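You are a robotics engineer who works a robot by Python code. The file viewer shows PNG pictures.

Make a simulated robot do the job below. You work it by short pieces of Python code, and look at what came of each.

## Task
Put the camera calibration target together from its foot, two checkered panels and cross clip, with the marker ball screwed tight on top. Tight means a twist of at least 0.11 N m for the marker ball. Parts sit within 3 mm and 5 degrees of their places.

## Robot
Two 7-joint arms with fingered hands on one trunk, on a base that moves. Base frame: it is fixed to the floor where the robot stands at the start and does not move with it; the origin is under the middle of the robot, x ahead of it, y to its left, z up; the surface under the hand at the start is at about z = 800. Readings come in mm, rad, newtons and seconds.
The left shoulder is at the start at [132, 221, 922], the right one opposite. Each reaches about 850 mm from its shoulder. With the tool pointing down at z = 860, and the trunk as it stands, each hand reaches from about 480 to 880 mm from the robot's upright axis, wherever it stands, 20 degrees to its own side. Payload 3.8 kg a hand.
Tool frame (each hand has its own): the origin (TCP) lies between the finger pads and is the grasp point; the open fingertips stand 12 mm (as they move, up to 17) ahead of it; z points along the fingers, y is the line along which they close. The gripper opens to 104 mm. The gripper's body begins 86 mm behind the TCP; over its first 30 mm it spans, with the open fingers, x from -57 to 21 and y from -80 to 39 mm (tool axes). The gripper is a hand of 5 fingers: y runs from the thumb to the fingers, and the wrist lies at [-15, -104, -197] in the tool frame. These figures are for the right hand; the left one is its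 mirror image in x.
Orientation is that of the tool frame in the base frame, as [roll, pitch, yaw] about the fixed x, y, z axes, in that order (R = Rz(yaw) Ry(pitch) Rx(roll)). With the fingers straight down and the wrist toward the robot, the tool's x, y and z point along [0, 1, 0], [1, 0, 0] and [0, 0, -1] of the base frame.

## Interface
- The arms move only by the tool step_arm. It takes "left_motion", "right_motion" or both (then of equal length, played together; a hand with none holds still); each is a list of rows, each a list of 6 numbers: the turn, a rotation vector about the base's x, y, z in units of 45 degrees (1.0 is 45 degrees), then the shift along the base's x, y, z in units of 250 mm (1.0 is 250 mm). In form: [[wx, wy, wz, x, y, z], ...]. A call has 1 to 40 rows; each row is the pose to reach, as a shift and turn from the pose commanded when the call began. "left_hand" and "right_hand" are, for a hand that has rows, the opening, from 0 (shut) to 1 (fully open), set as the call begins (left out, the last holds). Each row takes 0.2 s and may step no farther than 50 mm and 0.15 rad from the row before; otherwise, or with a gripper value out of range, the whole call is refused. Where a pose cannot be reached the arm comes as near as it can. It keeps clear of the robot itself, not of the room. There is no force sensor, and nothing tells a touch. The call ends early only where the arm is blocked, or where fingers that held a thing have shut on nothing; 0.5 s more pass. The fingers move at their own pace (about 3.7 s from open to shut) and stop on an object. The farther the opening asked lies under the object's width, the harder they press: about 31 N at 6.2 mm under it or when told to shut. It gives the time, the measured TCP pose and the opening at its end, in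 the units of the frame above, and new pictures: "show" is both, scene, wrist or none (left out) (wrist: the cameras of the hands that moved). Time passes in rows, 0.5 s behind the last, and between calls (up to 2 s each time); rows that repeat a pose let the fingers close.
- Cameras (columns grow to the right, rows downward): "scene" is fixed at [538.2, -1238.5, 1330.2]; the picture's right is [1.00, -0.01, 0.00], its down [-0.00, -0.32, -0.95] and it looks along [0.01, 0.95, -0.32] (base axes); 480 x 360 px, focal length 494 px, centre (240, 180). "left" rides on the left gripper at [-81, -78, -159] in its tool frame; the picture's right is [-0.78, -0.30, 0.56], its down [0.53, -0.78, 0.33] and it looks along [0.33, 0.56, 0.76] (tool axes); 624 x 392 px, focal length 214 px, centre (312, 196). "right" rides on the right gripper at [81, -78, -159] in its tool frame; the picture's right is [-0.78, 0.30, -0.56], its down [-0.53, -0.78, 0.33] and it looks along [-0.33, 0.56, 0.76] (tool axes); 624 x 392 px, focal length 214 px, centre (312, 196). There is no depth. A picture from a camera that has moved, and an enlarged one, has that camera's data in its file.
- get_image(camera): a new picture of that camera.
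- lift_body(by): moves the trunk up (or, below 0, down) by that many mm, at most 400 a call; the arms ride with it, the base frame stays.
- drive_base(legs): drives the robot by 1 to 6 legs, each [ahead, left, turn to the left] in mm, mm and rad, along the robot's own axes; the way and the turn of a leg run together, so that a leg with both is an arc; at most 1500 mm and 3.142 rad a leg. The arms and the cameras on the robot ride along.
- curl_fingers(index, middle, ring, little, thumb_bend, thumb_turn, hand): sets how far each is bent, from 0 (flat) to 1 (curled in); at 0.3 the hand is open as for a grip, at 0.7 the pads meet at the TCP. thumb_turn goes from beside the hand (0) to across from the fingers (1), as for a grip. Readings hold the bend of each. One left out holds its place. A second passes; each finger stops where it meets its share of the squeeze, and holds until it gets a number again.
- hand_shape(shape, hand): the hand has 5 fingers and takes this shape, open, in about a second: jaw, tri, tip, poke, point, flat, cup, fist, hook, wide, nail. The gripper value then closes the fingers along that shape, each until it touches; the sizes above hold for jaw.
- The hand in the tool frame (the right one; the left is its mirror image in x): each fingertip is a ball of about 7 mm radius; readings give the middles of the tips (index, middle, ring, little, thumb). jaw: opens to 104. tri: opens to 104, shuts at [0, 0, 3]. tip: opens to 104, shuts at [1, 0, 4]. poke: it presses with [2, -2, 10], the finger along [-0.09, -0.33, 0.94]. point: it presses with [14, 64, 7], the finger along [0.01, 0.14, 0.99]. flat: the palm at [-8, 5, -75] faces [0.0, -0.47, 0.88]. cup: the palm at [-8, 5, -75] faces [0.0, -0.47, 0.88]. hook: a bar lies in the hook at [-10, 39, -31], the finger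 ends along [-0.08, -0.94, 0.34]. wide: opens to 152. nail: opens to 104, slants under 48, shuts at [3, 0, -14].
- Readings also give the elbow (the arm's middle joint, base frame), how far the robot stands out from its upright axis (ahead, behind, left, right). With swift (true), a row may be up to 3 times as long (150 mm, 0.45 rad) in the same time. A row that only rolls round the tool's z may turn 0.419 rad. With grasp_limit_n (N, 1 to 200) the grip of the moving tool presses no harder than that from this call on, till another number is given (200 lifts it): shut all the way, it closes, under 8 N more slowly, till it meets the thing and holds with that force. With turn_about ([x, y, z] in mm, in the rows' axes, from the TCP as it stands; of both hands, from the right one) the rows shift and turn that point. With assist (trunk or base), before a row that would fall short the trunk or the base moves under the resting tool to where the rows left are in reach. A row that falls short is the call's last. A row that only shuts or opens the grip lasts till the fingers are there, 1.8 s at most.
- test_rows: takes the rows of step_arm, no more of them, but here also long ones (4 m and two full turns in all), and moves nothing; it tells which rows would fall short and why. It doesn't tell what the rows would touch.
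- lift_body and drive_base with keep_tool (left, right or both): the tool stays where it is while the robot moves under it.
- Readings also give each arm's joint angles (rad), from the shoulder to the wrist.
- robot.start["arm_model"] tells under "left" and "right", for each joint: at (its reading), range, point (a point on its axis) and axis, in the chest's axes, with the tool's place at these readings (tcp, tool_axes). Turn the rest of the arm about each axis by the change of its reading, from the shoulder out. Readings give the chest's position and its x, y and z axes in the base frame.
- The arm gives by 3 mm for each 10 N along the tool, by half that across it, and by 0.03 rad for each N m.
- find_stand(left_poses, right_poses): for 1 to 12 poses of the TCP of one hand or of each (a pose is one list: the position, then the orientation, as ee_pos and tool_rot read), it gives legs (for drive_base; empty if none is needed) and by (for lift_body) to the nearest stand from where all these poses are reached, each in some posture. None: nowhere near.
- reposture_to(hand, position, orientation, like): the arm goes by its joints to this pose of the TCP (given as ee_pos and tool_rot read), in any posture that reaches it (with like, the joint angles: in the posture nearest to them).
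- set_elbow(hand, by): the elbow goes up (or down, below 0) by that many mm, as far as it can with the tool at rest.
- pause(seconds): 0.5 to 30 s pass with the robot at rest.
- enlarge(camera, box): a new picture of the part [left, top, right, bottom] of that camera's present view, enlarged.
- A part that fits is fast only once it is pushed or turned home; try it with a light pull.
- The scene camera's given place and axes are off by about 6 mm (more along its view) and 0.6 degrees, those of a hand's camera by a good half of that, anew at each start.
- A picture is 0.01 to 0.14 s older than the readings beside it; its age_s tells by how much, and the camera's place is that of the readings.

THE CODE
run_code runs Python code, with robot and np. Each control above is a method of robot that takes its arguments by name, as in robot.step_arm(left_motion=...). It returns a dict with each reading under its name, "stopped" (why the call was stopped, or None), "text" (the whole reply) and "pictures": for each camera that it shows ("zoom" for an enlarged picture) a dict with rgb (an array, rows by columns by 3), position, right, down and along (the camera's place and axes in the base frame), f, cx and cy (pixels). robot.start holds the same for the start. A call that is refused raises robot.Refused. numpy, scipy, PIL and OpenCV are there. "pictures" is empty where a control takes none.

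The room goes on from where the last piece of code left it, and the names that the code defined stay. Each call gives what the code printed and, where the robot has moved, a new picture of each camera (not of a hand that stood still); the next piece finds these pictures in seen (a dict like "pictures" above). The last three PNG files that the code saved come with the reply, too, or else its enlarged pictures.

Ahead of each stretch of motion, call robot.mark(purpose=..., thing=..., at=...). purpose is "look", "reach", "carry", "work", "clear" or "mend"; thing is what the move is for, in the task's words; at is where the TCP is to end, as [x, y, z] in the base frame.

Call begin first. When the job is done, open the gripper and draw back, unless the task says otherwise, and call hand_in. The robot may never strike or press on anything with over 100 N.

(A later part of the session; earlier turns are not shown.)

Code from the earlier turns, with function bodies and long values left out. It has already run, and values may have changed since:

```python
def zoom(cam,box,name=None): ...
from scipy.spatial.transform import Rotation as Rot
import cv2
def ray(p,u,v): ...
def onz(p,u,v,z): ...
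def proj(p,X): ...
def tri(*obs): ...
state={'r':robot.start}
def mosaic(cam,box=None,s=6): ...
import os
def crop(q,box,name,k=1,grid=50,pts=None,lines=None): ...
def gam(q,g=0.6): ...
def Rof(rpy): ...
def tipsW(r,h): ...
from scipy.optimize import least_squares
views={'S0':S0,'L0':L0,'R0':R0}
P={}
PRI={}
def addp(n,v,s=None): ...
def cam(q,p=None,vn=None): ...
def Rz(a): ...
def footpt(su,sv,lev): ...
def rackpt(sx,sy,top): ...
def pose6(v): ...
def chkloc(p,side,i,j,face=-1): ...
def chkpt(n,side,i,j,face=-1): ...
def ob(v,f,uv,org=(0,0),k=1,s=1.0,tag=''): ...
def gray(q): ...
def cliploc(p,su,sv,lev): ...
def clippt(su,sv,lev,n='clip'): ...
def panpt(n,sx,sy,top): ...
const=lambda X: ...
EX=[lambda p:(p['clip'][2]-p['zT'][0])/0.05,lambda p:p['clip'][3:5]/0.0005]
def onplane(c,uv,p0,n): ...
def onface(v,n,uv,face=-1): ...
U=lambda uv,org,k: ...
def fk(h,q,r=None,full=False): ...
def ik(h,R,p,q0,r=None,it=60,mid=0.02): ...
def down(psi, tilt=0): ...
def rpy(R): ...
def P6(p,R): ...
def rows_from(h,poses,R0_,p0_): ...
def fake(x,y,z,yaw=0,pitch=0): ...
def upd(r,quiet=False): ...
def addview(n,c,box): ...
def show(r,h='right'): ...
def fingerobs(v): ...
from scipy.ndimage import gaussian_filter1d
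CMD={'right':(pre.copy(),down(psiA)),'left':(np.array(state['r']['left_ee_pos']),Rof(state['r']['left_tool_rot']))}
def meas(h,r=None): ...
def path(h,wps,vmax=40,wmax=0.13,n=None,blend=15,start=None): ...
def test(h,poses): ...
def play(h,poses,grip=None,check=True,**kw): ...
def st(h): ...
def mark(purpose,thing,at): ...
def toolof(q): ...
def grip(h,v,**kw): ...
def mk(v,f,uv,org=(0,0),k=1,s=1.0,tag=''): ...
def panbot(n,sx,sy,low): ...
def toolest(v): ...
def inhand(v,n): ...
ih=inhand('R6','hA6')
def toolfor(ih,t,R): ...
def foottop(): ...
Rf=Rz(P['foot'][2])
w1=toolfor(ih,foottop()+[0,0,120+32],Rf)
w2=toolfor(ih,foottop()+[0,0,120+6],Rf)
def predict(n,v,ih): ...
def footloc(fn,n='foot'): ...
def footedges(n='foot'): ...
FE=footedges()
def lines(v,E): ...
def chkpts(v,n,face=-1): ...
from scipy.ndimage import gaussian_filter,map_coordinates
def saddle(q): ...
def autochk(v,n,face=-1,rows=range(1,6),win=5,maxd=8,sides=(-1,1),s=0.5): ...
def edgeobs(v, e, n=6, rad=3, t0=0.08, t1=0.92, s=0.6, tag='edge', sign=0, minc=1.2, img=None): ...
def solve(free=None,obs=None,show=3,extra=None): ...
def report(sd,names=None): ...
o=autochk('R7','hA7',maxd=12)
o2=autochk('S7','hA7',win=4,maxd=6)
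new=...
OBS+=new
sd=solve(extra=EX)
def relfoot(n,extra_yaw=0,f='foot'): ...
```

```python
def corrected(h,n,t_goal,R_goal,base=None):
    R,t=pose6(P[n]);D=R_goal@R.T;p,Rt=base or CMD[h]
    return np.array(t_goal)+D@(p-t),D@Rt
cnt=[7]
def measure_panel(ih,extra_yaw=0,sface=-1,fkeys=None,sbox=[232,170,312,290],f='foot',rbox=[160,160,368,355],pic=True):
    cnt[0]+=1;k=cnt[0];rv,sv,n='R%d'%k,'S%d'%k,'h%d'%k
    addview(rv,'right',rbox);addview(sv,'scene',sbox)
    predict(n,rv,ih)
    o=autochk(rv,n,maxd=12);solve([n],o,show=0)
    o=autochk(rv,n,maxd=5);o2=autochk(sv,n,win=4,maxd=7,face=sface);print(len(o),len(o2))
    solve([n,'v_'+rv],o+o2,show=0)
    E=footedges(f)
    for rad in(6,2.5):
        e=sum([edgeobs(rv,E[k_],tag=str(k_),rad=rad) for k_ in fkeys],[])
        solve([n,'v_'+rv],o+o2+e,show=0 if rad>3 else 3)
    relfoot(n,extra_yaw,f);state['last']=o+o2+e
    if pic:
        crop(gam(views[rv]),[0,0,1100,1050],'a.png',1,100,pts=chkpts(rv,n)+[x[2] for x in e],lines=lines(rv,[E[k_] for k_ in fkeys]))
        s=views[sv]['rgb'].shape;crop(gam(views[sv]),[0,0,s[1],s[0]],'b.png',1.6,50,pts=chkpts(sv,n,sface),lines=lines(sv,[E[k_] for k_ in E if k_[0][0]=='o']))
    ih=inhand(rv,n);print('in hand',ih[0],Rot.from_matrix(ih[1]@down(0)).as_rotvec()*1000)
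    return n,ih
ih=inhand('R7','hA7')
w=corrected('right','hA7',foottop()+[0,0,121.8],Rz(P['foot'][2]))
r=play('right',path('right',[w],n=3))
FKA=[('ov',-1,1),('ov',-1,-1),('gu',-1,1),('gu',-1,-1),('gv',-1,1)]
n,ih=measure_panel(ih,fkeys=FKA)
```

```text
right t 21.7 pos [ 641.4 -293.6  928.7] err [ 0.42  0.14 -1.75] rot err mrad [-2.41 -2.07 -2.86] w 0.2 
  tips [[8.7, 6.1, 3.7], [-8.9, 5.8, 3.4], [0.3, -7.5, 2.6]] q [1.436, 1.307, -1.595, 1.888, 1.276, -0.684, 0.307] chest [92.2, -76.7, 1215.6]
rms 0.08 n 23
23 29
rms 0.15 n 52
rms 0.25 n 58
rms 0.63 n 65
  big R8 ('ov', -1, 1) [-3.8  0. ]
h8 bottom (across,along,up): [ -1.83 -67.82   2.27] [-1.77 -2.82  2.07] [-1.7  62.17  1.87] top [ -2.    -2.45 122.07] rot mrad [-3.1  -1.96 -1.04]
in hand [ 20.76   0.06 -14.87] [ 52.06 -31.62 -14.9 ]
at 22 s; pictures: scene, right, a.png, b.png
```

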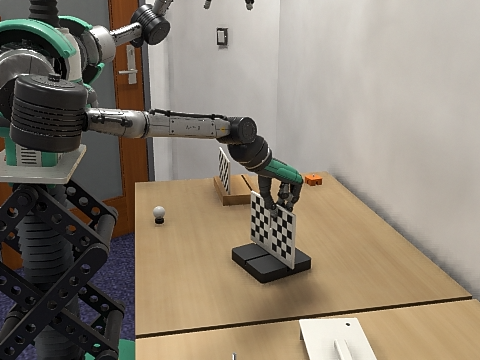

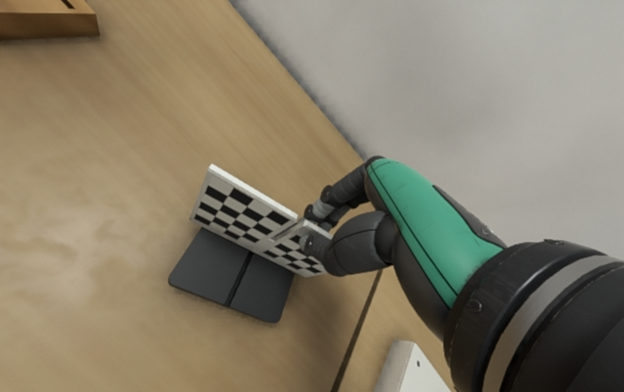

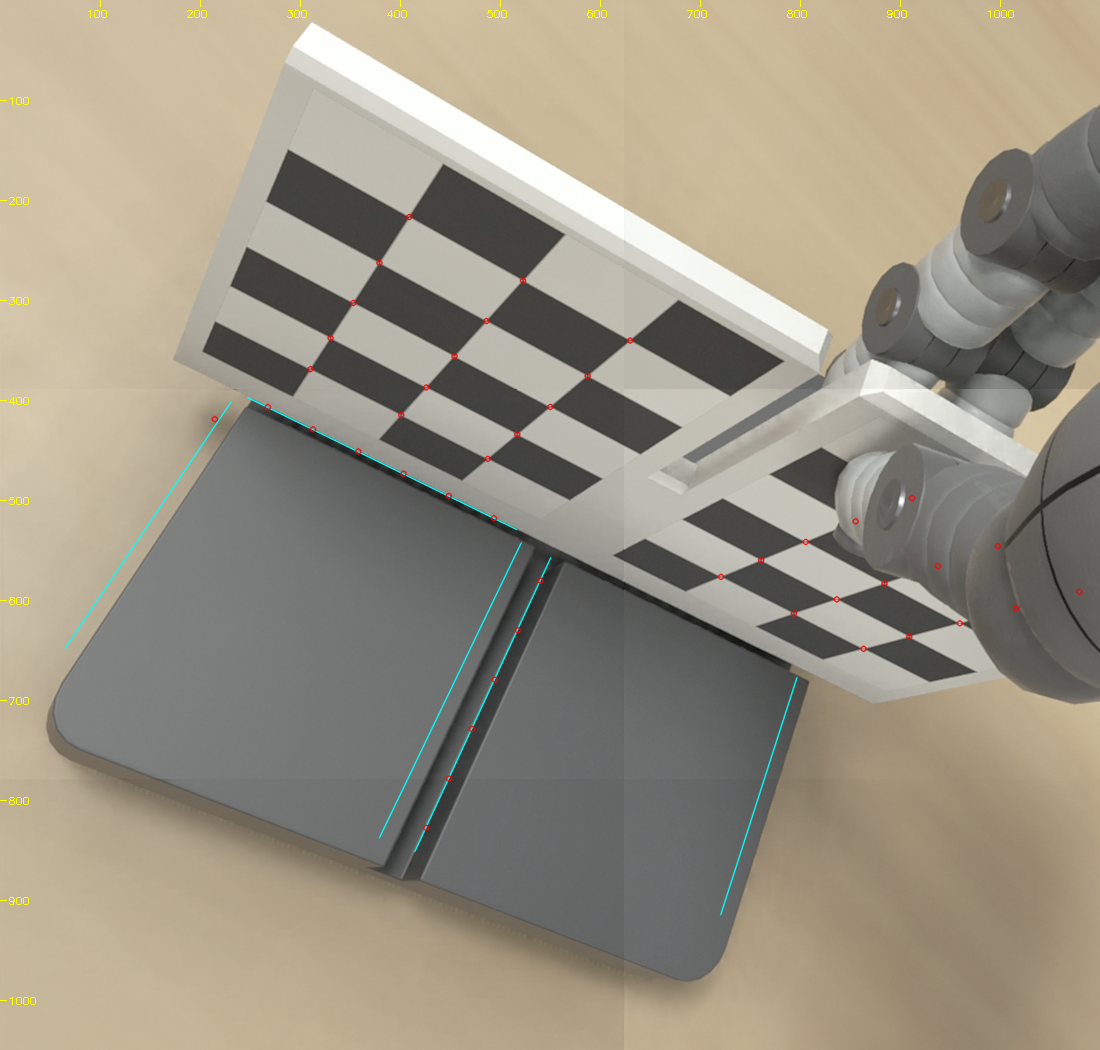

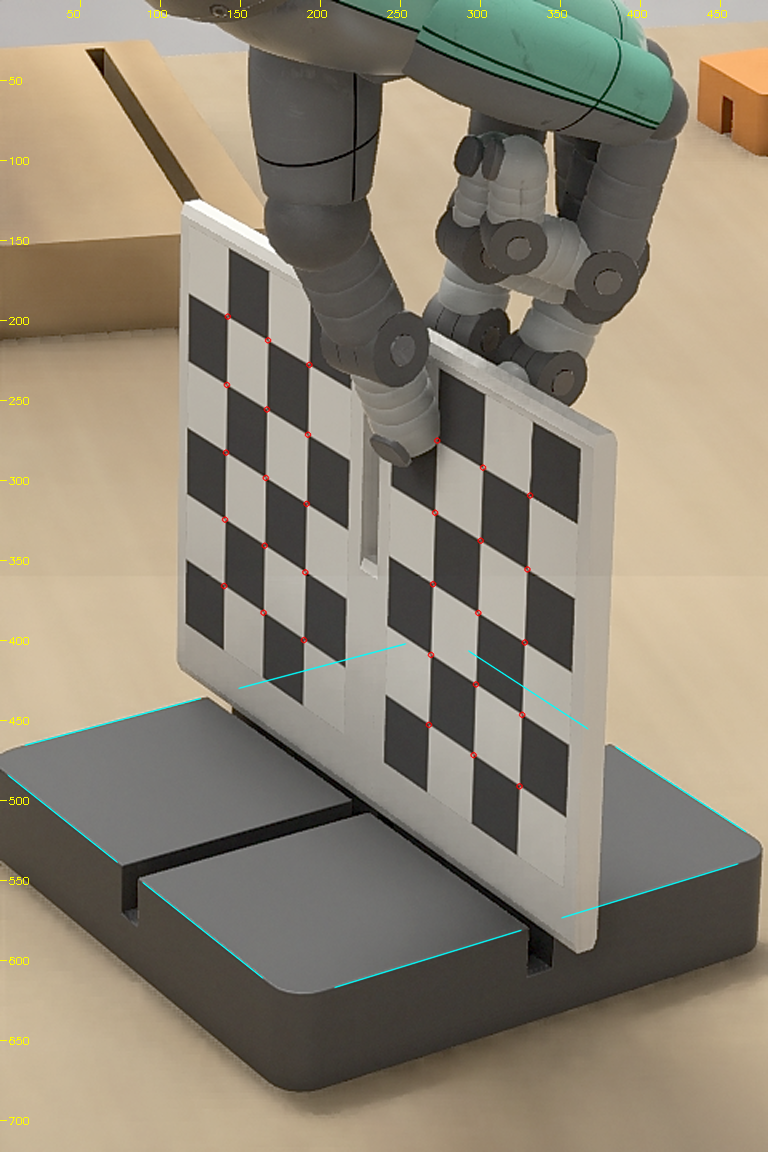

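```python
def satimg(q):
    x=q['rgb'].astype(float);return x[...,0]-x[...,2]
def refit_panel(k,fkeys,okeys,extra_yaw=0,sface=-1,f='foot',man=[],signs={}):
    rv,sv,n='R%d'%k,'S%d'%k,'h%d'%k
    P['v_'+rv]=np.zeros(6);predict(n,rv,ih)
    o=autochk(rv,n,maxd=12);solve([n],o,show=0)
    o=autochk(rv,n,maxd=5);o2=autochk(sv,n,win=4,maxd=7,face=sface);print(len(o),len(o2))
    solve([n,'v_'+rv],o+o2+man,show=0);E=footedges(f)
    e0=sum([edgeobs(rv,E[k_],tag=str(k_),rad=16,img=satimg(views[rv]),minc=4) for k_ in okeys],[])
    solve([n,'v_'+rv],o+o2+e0+man,show=0)
    e=sum([edgeobs(rv,E[k_],tag=str(k_),rad=2.5,sign=signs.get(k_,0)) for k_ in fkeys],[])
    solve([n,'v_'+rv],o+o2+e+man)
    relfoot(n,extra_yaw,f);state['last']=o+o2+e+man
    crop(gam(views[rv]),[0,0,1100,1050],'a.png',1,100,pts=chkpts(rv,n)+[x[2] for x in e],lines=lines(rv,[E[k_] for k_ in E]))
    i=inhand(rv,n);print('in hand',i[0],Rot.from_matrix(i[1]@down(0)).as_rotvec()*1000,'view corr',P['v_'+rv])
    return n,i
OKA=[('ov',-1,1),('ov',-1,-1)]
n,ih=refit_panel(8,FKA,OKA,man=[mk('R8',footpt(-2,-1,0),(421,879),s=1.2),mk('R8',footpt(-2,1,0),(385,865),s=1.2)])
```

```text
rms 0.08 n 23
23 29
rms 0.29 n 54
rms 0.27 n 66
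rms 0.28 n 84
h8 bottom (across,along,up): [  0.15 -65.22   0.79] [ 0.14 -0.22  0.7 ] [ 0.13 64.78  0.62] top [ -0.36  -0.06 120.7 ] rot mrad [-1.36 -4.16  0.16]
in hand [ 20.77   0.14 -14.78] [ 52.94 -32.   -15.07] view corr [-0.43 -1.35  0.96  0.   -0.    0.  ]
at 22 s; pictures: a.png
```

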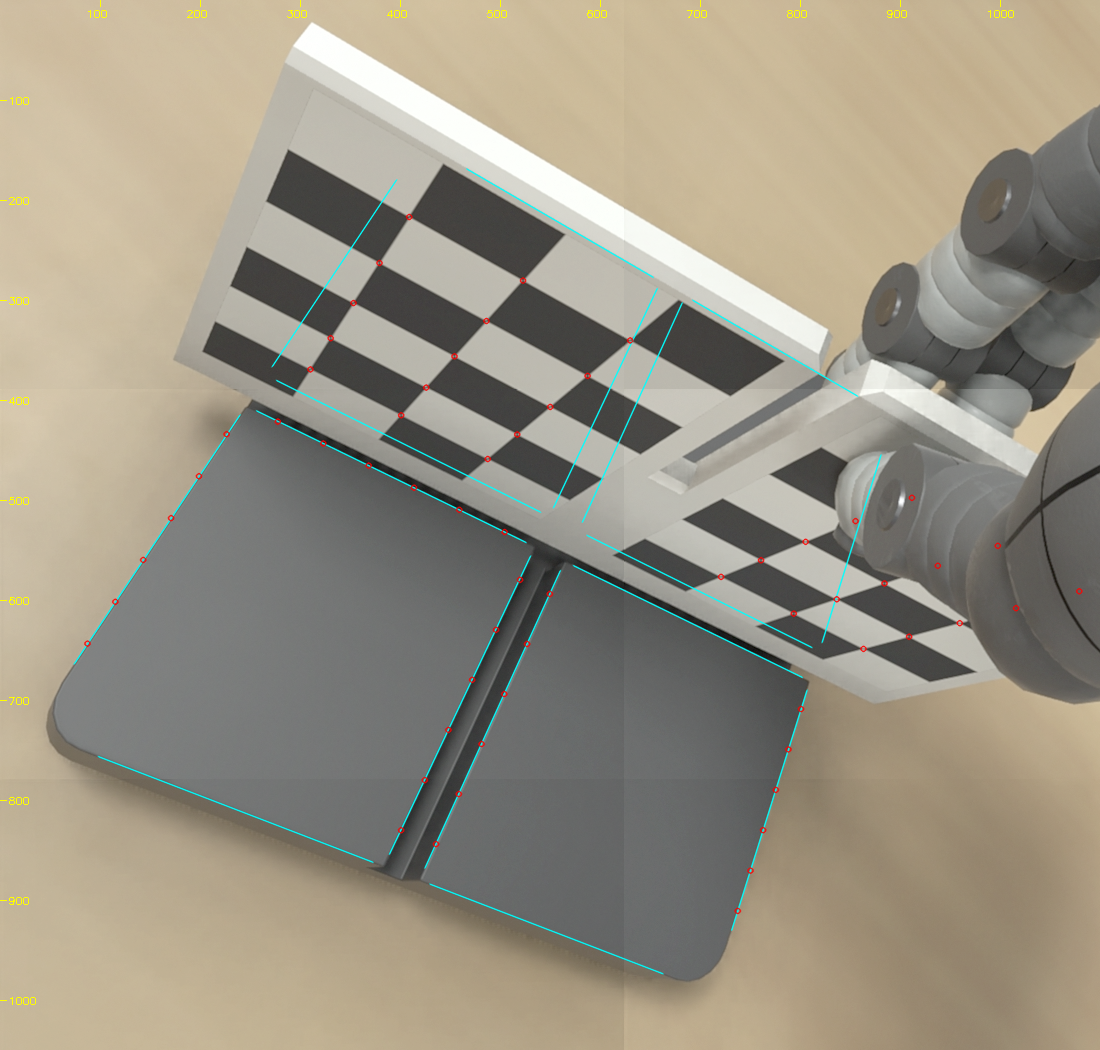

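```python
VN=[.8,.8,.8,.002,.002,.002]
for n_ in P:
    if n_.startswith('v_R'): PRI[n_]=(np.zeros(6),np.array(VN))
OBS+=state['last']
w=corrected('right','h8',foottop()+[0,0,120-12-2.5],Rz(P['foot'][2]))
mark('work','checkered panel with the slot on top',w[0])
r=play('right',path('right',[w],n=7))
def snap(rbox=[160,160,368,355],sbox=[232,170,312,290],h='right'):
    cnt[0]+=1;k=cnt[0];addview('R%d'%k,h,rbox);addview('S%d'%k,'scene',sbox);return k
k=snap()
n,ih2=refit_panel(k,FKA[:4],OKA)
def scenepic(k,n=None,sface=-1,f='foot',name='b.png',kk=1.6):
    sv='S%d'%k;E=footedges(f);s=views[sv]['rgb'].shape
    crop(gam(views[sv]),[0,0,s[1],s[0]],name,kk,50,pts=chkpts(sv,n,sface) if n else None,lines=lines(sv,[E[k_] for k_ in E if k_[0][0]=='o' and k_[1:]!=(1,1)]))
scenepic(k,n)
```

```text
right t 23.4 pos [ 642.5 -291.7  917. ] err [1.29 1.83 1.78] rot err mrad [-1.73 -1.89 -3.56] w 0.2 
  tips [[8.7, 6.1, 3.7], [-8.3, 4.9, 3.7], [0.3, -7.5, 2.6]] q [1.412, 1.29, -1.604, 1.868, 1.262, -0.661, 0.314] chest [91.6, -76.4, 1215.6]
rms 0.08 n 23
23 29
rms 0.16 n 52
rms 0.19 n 64
rms 0.28 n 76
h9 bottom (across,along,up): [  0.17 -64.19 -11.87] [ -0.16   0.81 -11.82] [ -0.48  65.81 -11.78] top [  0.18   0.72 108.17] rot mrad [0.71 2.78 4.98]
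in hand [ 21.1    0.01 -15.  ] [ 53.74 -33.14 -19.77] view corr [ 0.23 -0.29 -0.67  0.   -0.    0.  ]
at 23 s; pictures: scene, right, a.png, b.png
```

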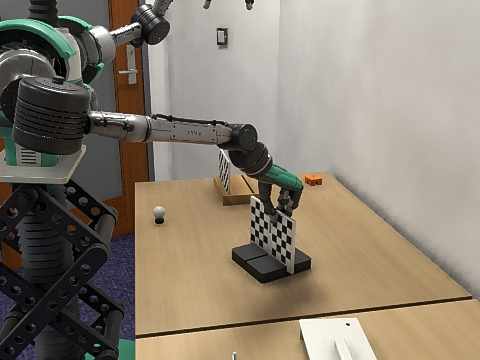

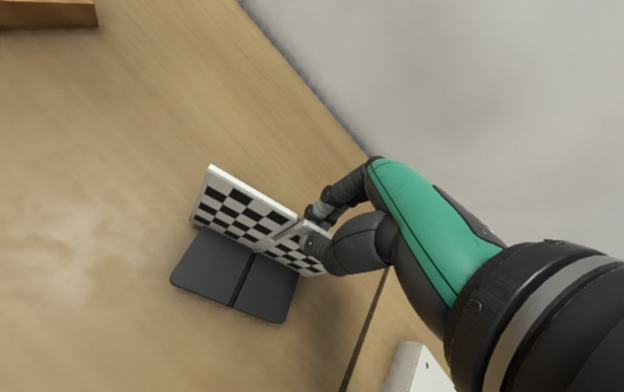

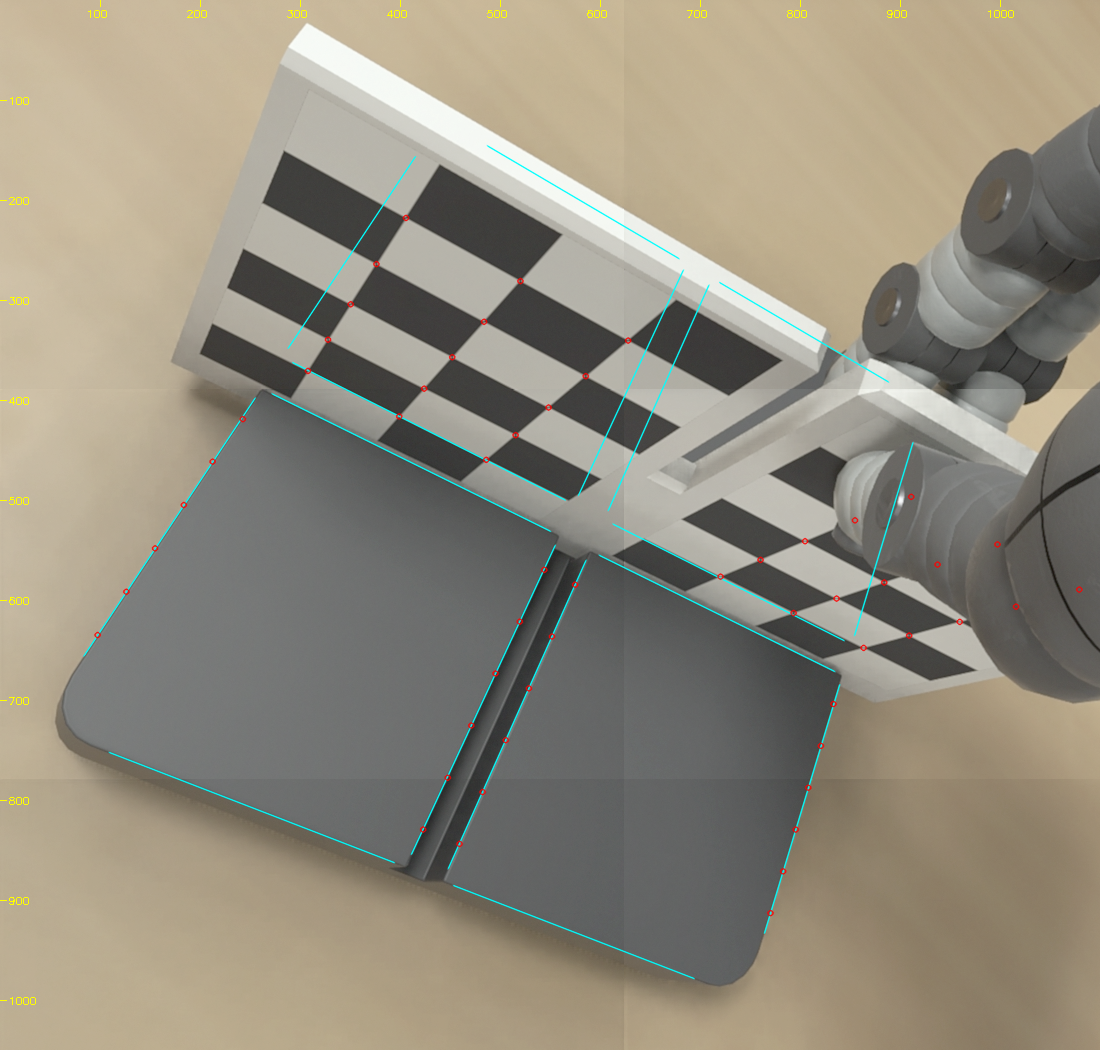

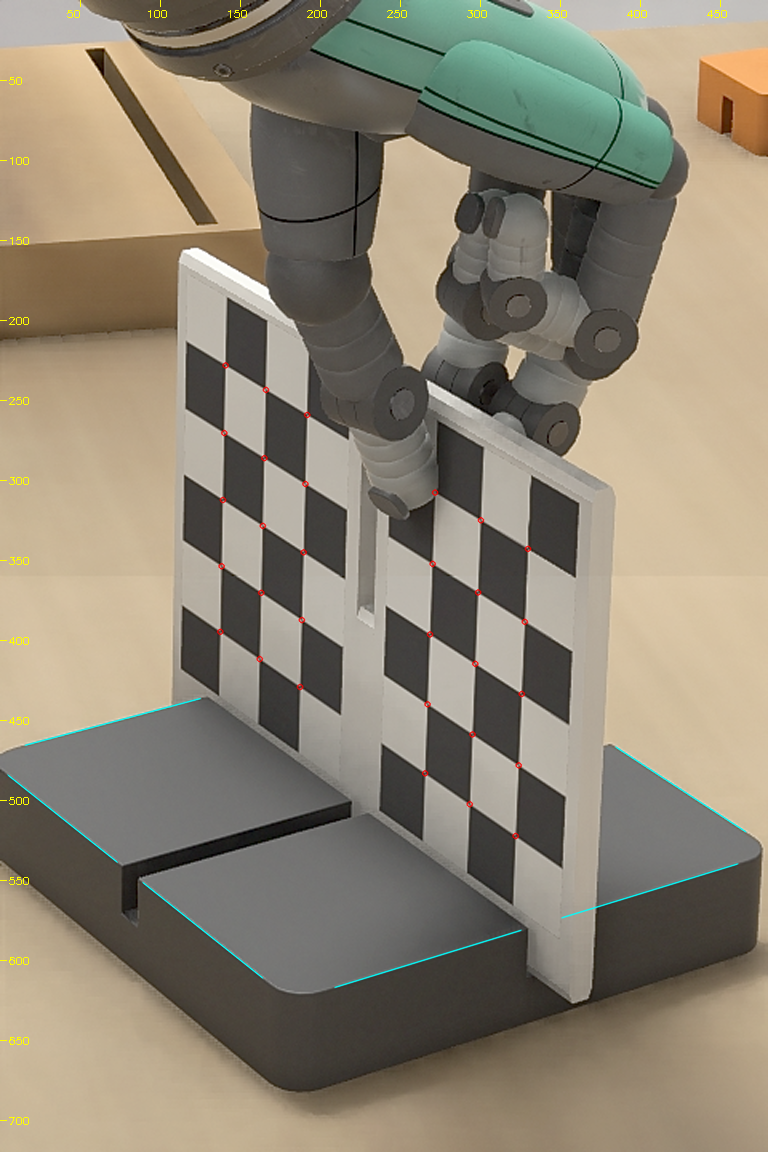

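```python
OBS+=state['last']
Rf=Rz(P['foot'][2]);p,R=CMD['right']
w=(p+Rf@np.array([0,-0.5,2.7+1.5]),R)
mark('work','checkered panel with the slot on top',w[0])
r=play('right',path('right',[w],n=3))
k=snap()
n,ih2=refit_panel(k,FKA[:4],OKA);scenepic(k,n)
```

```text
right t 24.3 pos [ 641.7 -294.3  918.5] err [ 0.25 -0.34 -0.92] rot err mrad [-0.94  0.82 -2.49] w 0.2 
  tips [[8.7, 6.1, 3.7], [-8.3, 4.9, 3.7], [0.3, -7.5, 2.6]] q [1.414, 1.297, -1.6, 1.876, 1.265, -0.668, 0.312] chest [92.3, -76.6, 1215.5]
rms 0.09 n 23
23 29
rms 0.15 n 52
rms 0.18 n 64
rms 0.28 n 76
h10 bottom (across,along,up): [ -0.17 -64.05 -10.92] [ -0.29   0.95 -10.79] [ -0.4   65.95 -10.65] top [ -0.91   0.7  109.21] rot mrad [ 2.06 -5.22  1.75]
in hand [ 21.1   -0.13 -14.77] [ 43.18 -32.36 -16.8 ] view corr [-0.73  0.48  0.76  0.   -0.    0.  ]
at 24 s; pictures: scene, a.png, b.png
```

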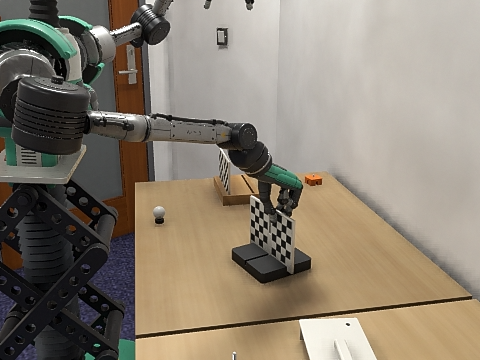

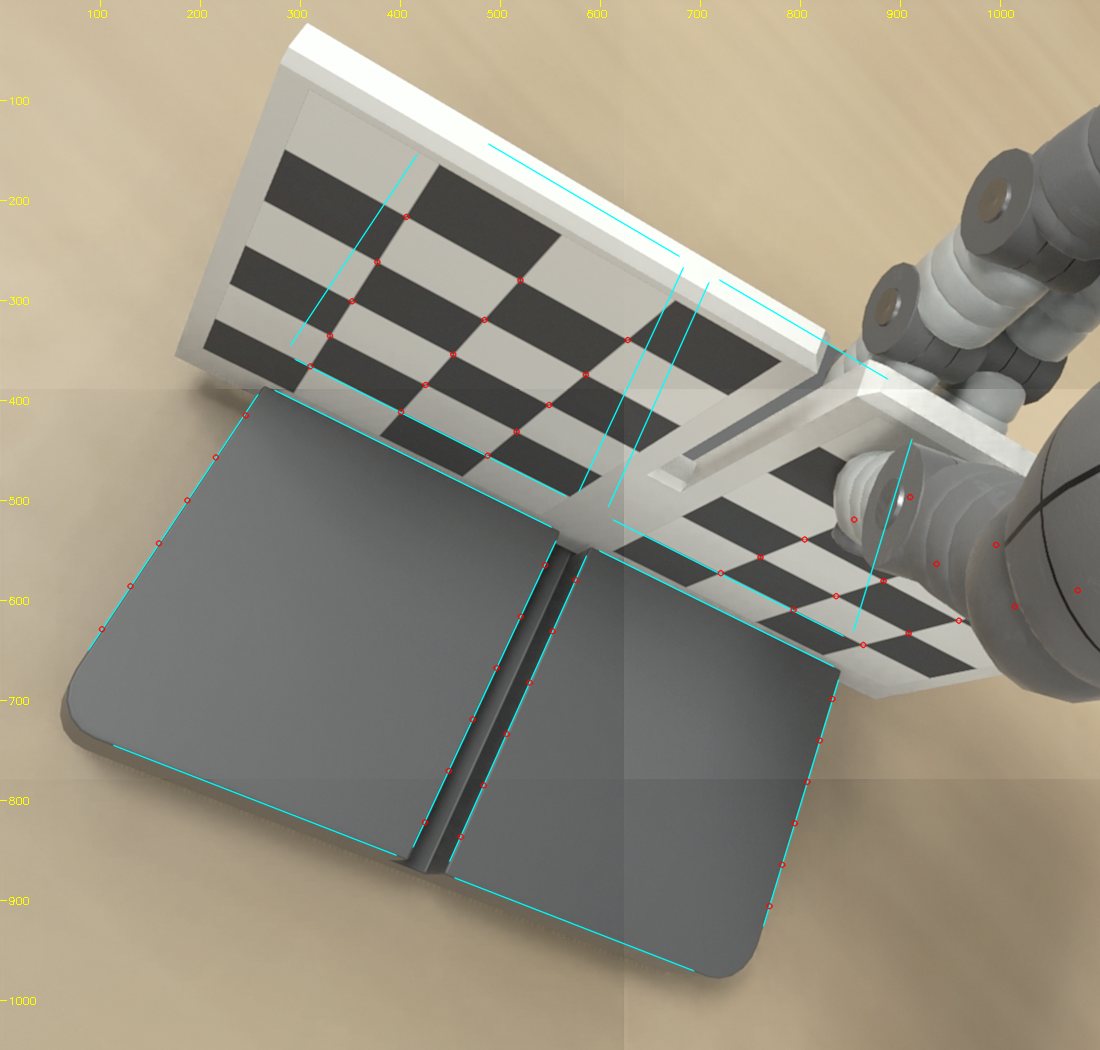

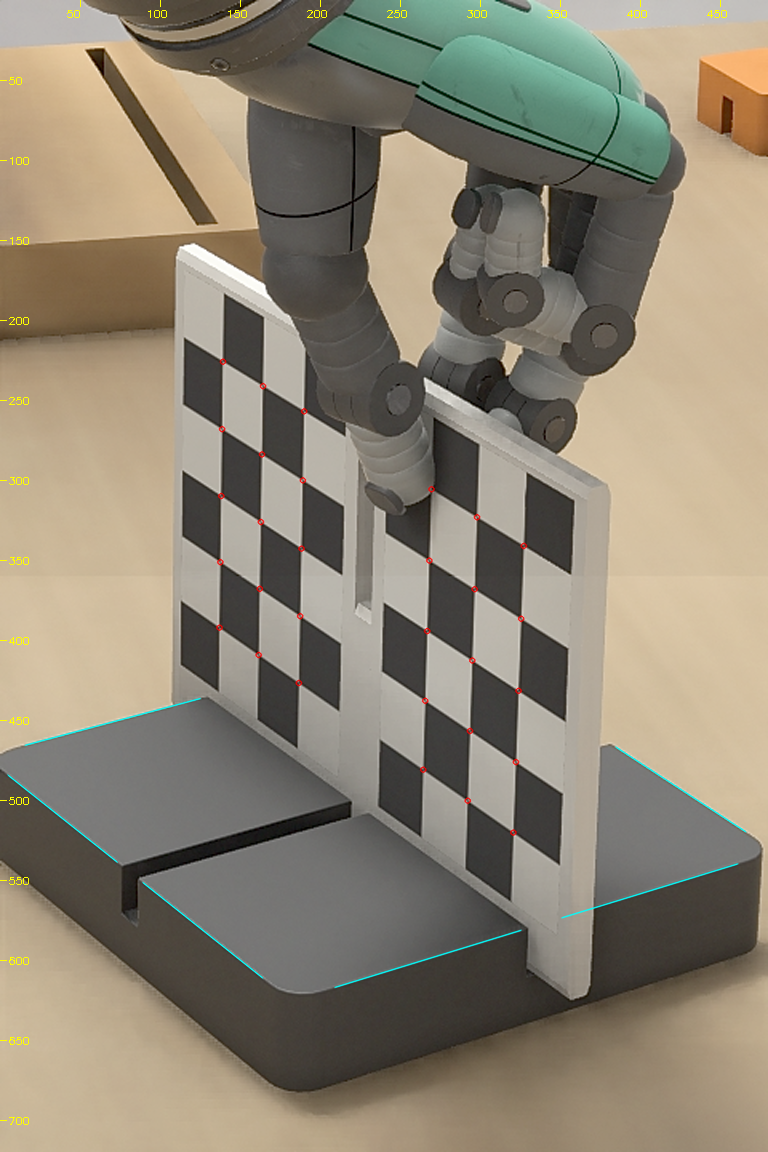

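```python
p,R=CMD['right']
p1=p+Rf@np.array([0.6,-1.2,0])
poses=[(p1,R),(p1-[0,0,0.3],R),(p1-[0,0,1.5],R),(p1-[0,0,4],R),(p1-[0,0,7],R)]
mark('work','checkered panel with the slot on top',poses[-1][0])
r=play('right',poses)
k=snap()
n,ih2=refit_panel(k,FKA[:4],OKA);scenepic(k,n)
```

```text
right t 25.7 pos [ 643.9 -294.5  916. ] err [1.33 0.21 3.58] rot err mrad [ 1.95 -4.44 -3.7 ] w 0.2 
  tips [[8.7, 6.1, 3.7], [-8.3, 4.9, 3.7], [0.3, -7.5, 2.6]] q [1.408, 1.292, -1.599, 1.862, 1.265, -0.658, 0.305] chest [91.6, -75.4, 1216.1]
rms 0.09 n 23
23 29
rms 0.13 n 52
rms 0.16 n 64
rms 0.27 n 76
h11 bottom (across,along,up): [  0.16 -66.14 -11.89] [ -0.13  -1.15 -11.84] [ -0.41  63.85 -11.79] top [  0.57  -1.23 108.15] rot mrad [0.74 5.85 4.39]
in hand [ 21.07   0.14 -15.21] [ 60.24 -32.21 -19.43] view corr [ 0.05 -1.12 -0.13  0.   -0.    0.  ]
at 26 s; pictures: scene, a.png, b.png
```

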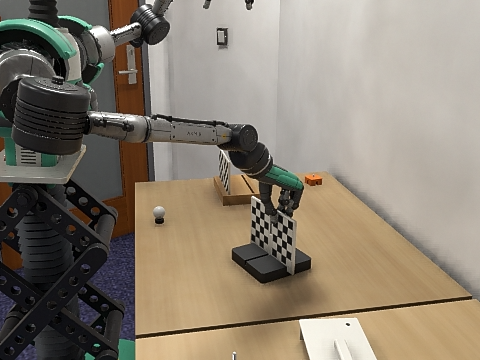

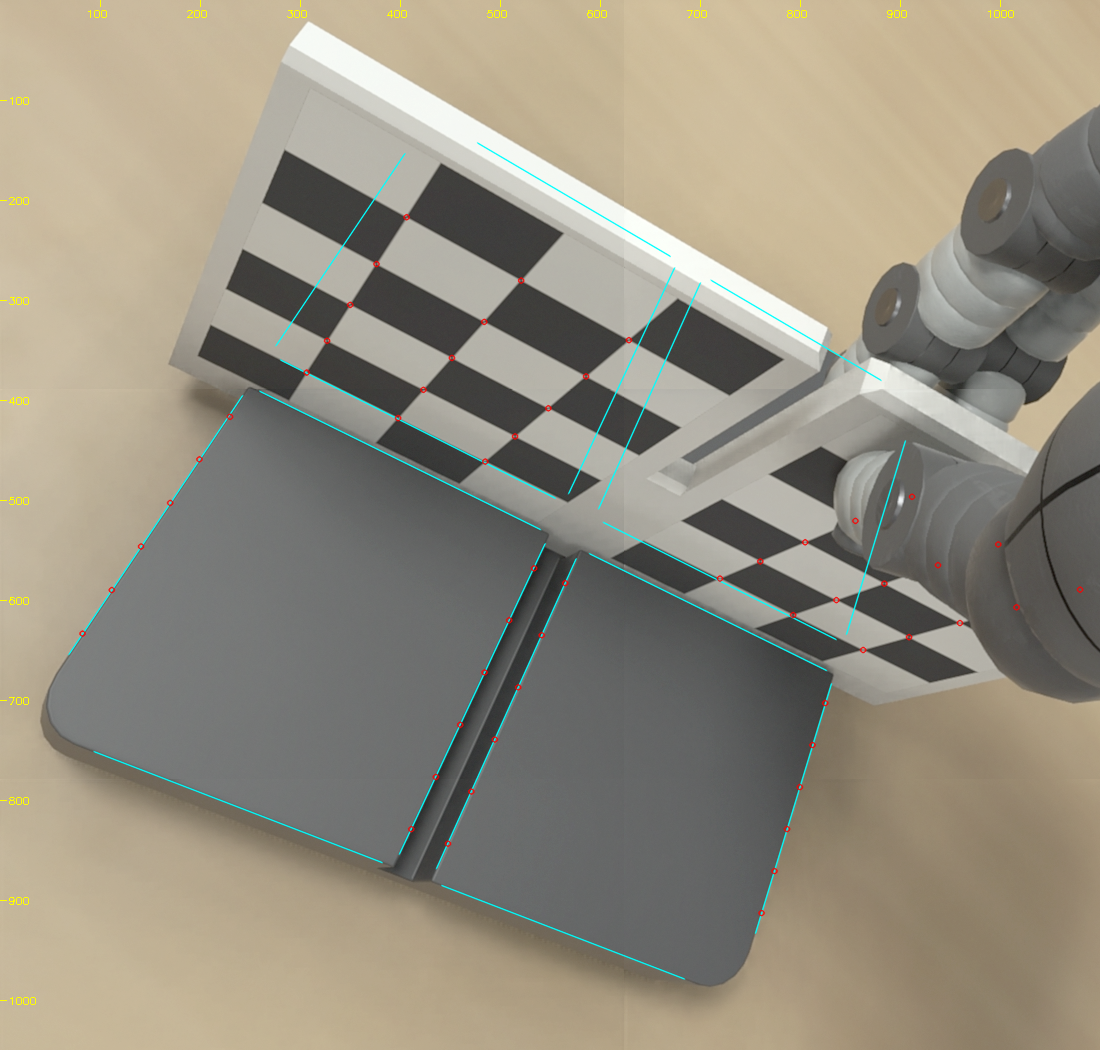

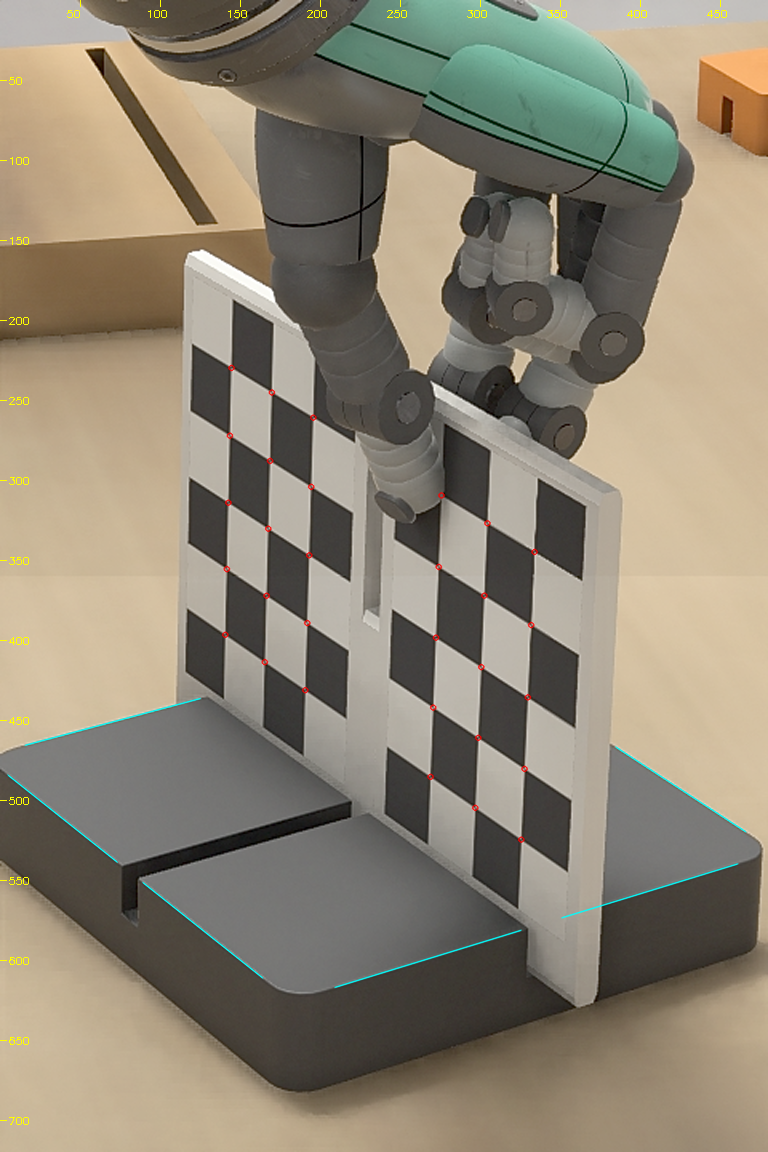

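```python
p2=p1+Rf@np.array([0,0.6,0])
mark('work','checkered panel with the slot on top',p2)
r=play('right',path('right',[(p2,R)],n=3))
k=snap()
n,ih2=refit_panel(k,FKA[:4],OKA);os.remove('a.png')
```

```text
right t 26.7 pos [ 641.7 -293.6  919.1] err [-0.57  0.59 -0.32] rot err mrad [-0.54  2.18 -3.45] w 0.2 
  tips [[8.7, 6.1, 3.7], [-8.3, 4.9, 3.7], [1.4, -7.7, 3.9]] q [1.41, 1.293, -1.595, 1.869, 1.271, -0.67, 0.305] chest [92.2, -76.2, 1214.5]
rms 0.1 n 23
23 29
rms 0.16 n 52
rms 0.2 n 64
rms 0.28 n 76
h12 bottom (across,along,up): [ -0.07 -64.61 -11.15] [ -0.09   0.39 -10.81] [ -0.1   65.39 -10.48] top [  0.25  -0.22 109.18] rot mrad [5.1  2.82 0.2 ]
in hand [ 21.21   0.05 -14.82] [ 51.9  -29.4  -14.48] view corr [ 0.53 -0.38 -0.09  0.   -0.   -0.  ]
at 27 s; pictures: scene, 324_zoom.png, 325_zoom.png, 326_zoom.png
```

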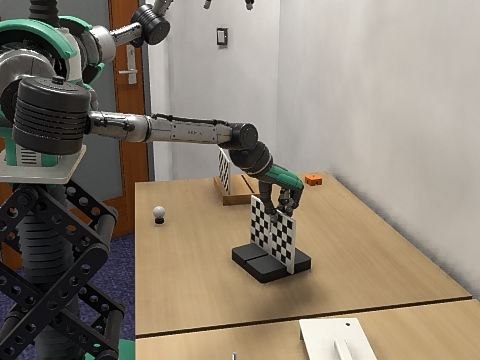

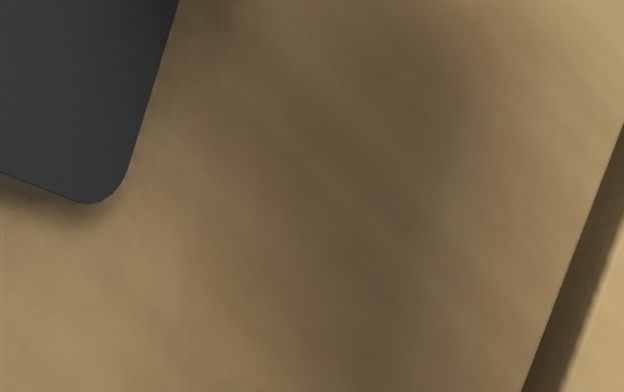

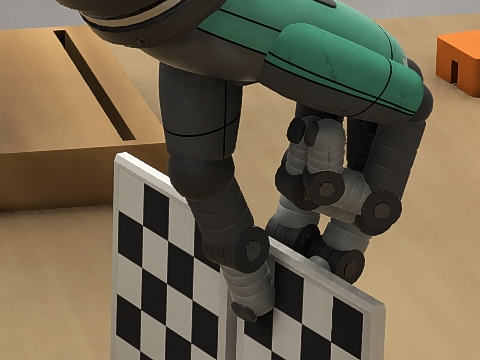

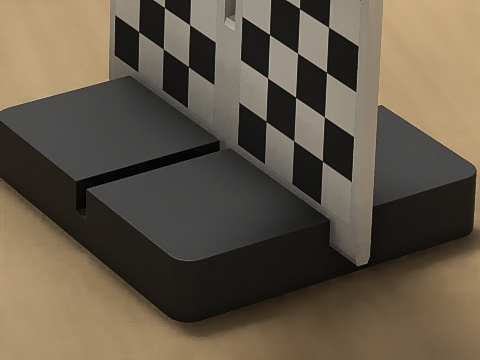

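```python
OBS+=state['last']
sd=solve(extra=EX);report(sd,['c_scene','c_right','zT','foot','footd','pB','clip'])
ihA=inhand('R12','h12');print(ihA[0],inhand('R4','pA')[0],inhand('R6','hA6')[0])
RB_,tB=pose6(P['pB']);psiB=np.degrees(P['pB'][5])
gB=tB+RB_@np.array([0.3,-28,-14]);print(gB)
p3=p2-[0,0,1.3]
mark('clear','checkered panel with the slot on top',p3+[0,0,50])
r=play('right',[(p3,R)]*3,grip=0.3)
mark('reach','checkered panel with the slot below',gB)
poses=path('right',[(p3+[0,0,62],R),(gB+[0,0,68],down(psiB)),(gB,down(psiB))],vmax=40,blend=16)
print(np.array([x[0] for x in poses]))
r=play('right',poses)
k=snap([180,90,388,285],[205,125,285,185])
q=views['R%d'%k]
crop(q,[0,0,1200,1170],'a.png',.9,100,pts=chkpts('R%d'%k,'pB'))
crop(gam(views['S%d'%k],.8),[0,0,420,300],'b.png',2.5,20)
print(inhand('R%d'%k,'pB'))
```

```text
code33:87: RuntimeWarning: invalid value encountered in sqrt
  C=np.linalg.pinv(s.jac.T@s.jac);sd=np.sqrt(np.diag(C));state['cov']=(C,sl)
rms 0.44 n 780
  big R3 clip(0, 0, 't') [-1.04  2.52]
c_scene [-0.9058  2.5929 -6.9472 -0.0035  0.0137 -0.0014] +- [1.5037 0.8033 2.1758 0.0005 0.0011 0.0006]
c_right [-1.669   1.5416 -2.9071  0.0006 -0.0044 -0.0036] +- [1.2035 0.9689 0.5076 0.0011 0.001  0.0012]
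zT [800.7277] +- [0.6433]
foot [ 631.3551 -277.8905    0.5146] +- [0.5352 1.4153 0.0012]
footd [64.9265 23.0452  3.4327 11.9029] +- [0.0856 0.2891 0.0142 0.1152]
pB [528.1304 149.5873 926.243   -0.0002  -0.0002   0.175 ] +- [0.4069 1.4322 0.5407 0.0009 0.0012 0.0012]
clip [812.3762 246.3686 800.7266  -0.0001  -0.       0.3909] +- [0.5733 1.4115 0.6433 0.0005 0.0005 0.0031]
[ 20.72   0.09 -15.11] [ 19.96   0.67 -14.86] [ 20.34  -0.57 -15.3 ]
[533.3  122.07 912.25]
right t 27.7 pos [ 642.8 -294.   917.1] err [ 0.53  0.19 -1.02] rot err mrad [-0.54  2.18 -3.45] w 18.6 
  tips [[9.4, 17.7, 4.5], [-8.2, 17.7, 4.6], [-0.2, -19.1, 2.9]] q [1.408, 1.292, -1.595, 1.866, 1.269, -0.667, 0.305] chest [92.2, -76.2, 1214.6]
[[ 642.27 -294.19  926.91]
 [ 642.22 -294.    950.18]
 [ 639.37 -283.1   977.06]
 [ 630.48 -249.16  980.12]
 [ 620.83 -212.28  980.14]
 [ 611.17 -175.39  980.15]
 [ 601.51 -138.5   980.17]
 [ 591.86 -101.61  980.18]
 [ 582.2   -64.71  980.19]
 [ 572.54  -27.82  980.2 ]
 [ 562.88    9.07  980.21]
 [ 553.23   45.96  980.22]
 [ 543.58   82.82  980.21]
 [ 535.25  114.64  974.97]
 [ 533.32  122.    944.44]
 [ 533.3   122.07  921.05]
 [ 533.3   122.07  912.25]]
right t 31.8 pos [533.3 122.2 912.1] err [-0.    0.13 -0.15] rot err mrad [-0.88 -0.76  0.17] w 31.7 
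  tips [[8.7, 22.7, 3.5], [-9.5, 22.3, 4.5], [-0.4, -24.4, 3.2]] q [1.436, 0.023, -1.669, 1.564, 0.71, -1.447, 1.573] chest [92.1, -76.0, 1215.0]
(array([ 28.55,   1.2 , -14.86]), array([[-0.,  1., -0.],
       [ 1.,  0.,  0.],
       [ 0., -0., -1.]]))
at 32 s; pictures: scene, right, a.png, b.png
```

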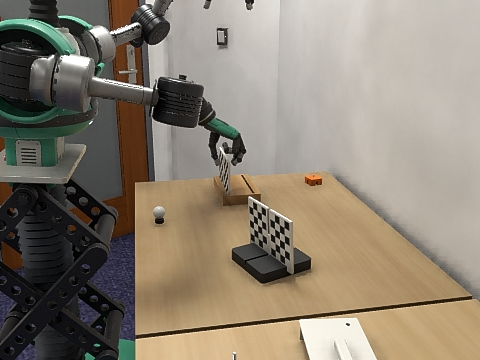

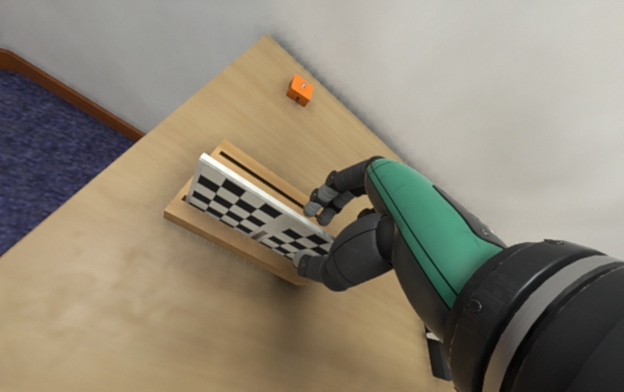

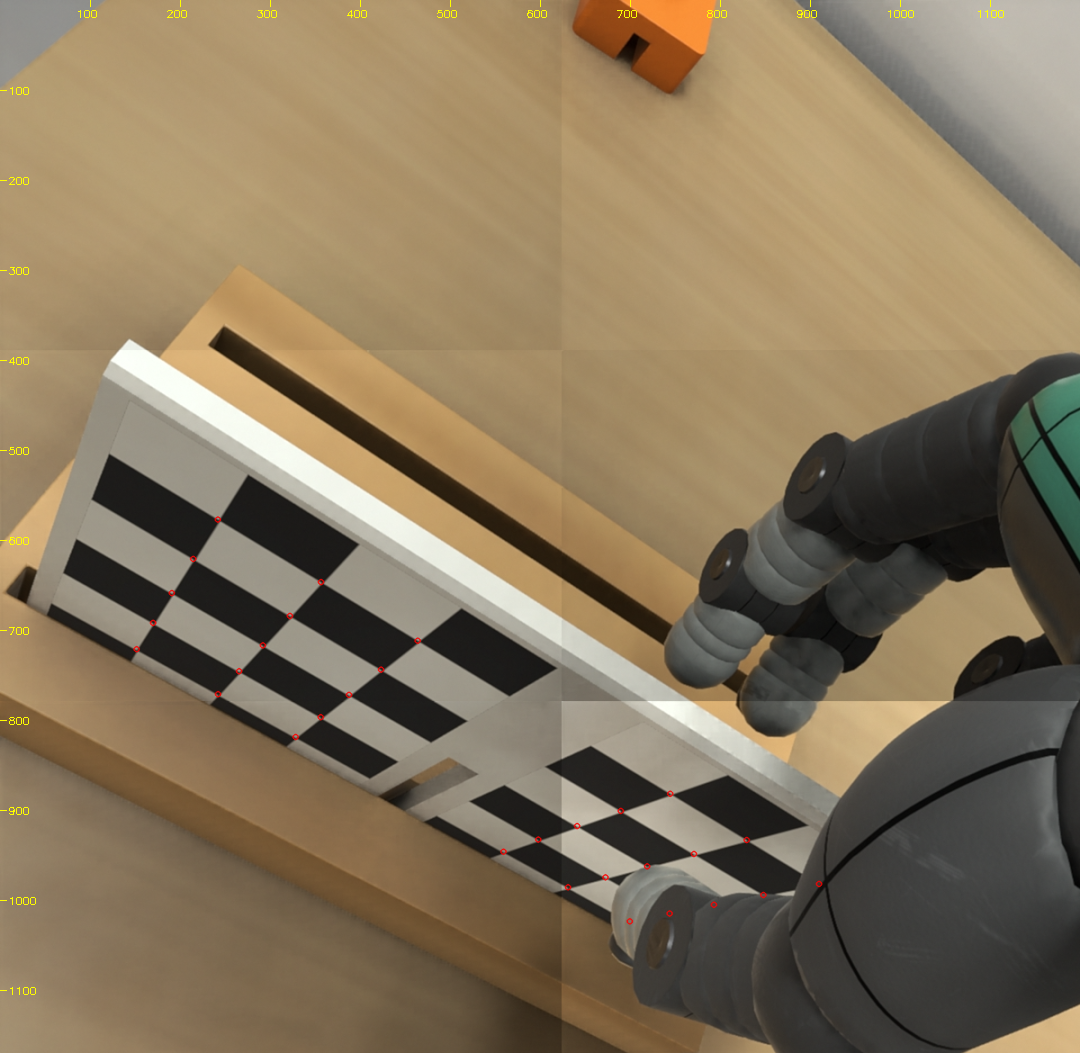

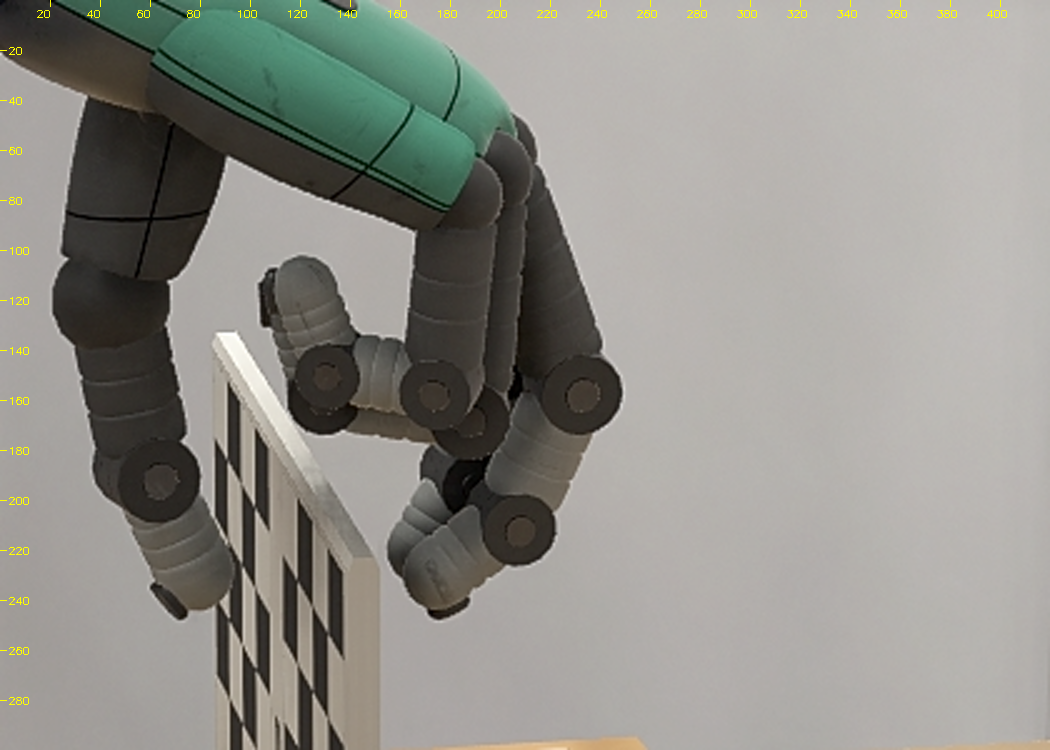

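```python
OBS+=autochk('R13','pB',maxd=6)
r=grip('right',0)
mark('carry','checkered panel with the slot below',[607,-292,917])
r=play('right',path('right',[(gB+[0,0,55],down(psiB))],n=6))
k=snap([170,140,378,270],[200,125,280,185]);rv,sv='R%d'%k,'S%d'%k
predict('hB',rv,(np.array([29,0,-15]),ihA[1]))
for md in(16,5):
    o=autochk(rv,'hB',maxd=md);solve(['hB'],o)
ihB=inhand(rv,'hB');print(ihB[0],Rot.from_matrix(ihB[1]@down(0)).as_rotvec()*1000)
crop(views[rv],[0,0,1248,780],'a.png',.9,100,pts=chkpts(rv,'hB'))
addview('SA','scene',[232,170,312,290])
P['sA']=np.r_[foottop()+[0,0,108.15],0,0,P['foot'][2]]
o=autochk('SA','sA',win=4,maxd=8)
def seated(n,ey=0,f='foot'):
    def e(p):
        R,t=pose6(p[n]);F=Rz(p[f][2]+ey);o=np.array([*p[f][:2],p['zT'][0]+p['footd'][1]])
        a,b=[F.T@(t+R@np.array([0,s,-120])-o) for s in(-65,65)]
        return np.array([(a[2]+11.83)/.05,(b[2]+11.83)/.05,a[0]/.5,b[0]/.5])
    return e
solve(['sA'],o,extra=[seated('sA')]);relfoot('sA')
crop(gam(views['SA']),[0,0,480,720],'b.png',1.5,50,pts=chkpts('SA','sA'))
```

```text
right t 33.9 pos [533.2 121.7 911.7] err [-0.1  -0.37 -0.55] rot err mrad [-0.53 -2.73  0.17] w 0.0 
  tips [[10.6, 6.3, 4.0], [-8.5, 6.4, 3.2], [0.9, -8.4, 1.4]] q [1.436, 0.023, -1.669, 1.566, 0.709, -1.447, 1.573] chest [92.2, -76.1, 1215.0]
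right t 35.4 pos [532.3 122.7 967.4] err [-1.    0.63  0.15] rot err mrad [-0.88 -0.76  0.17] w 0.0 
  tips [[8.9, 6.1, 3.6], [-8.5, 6.4, 3.2], [0.9, -8.4, 1.4]] q [1.499, 0.033, -1.574, 1.607, 0.778, -1.532, 1.522] chest [92.2, -76.0, 1215.0]
rms 0.08 n 20
rms 0.08 n 23
[ 29.71  -0.38 -14.65] [ 27.74 -14.5    2.57]
rms 0.22 n 13
sA bottom (across,along,up): [  0.26 -64.24 -11.83] [  0.27   0.76 -11.83] [  0.28  65.76 -11.82] top [ -6.94   0.75 107.96] rot mrad [  0.11 -60.15  -0.14]
at 35 s; pictures: scene, right, a.png, b.png
```

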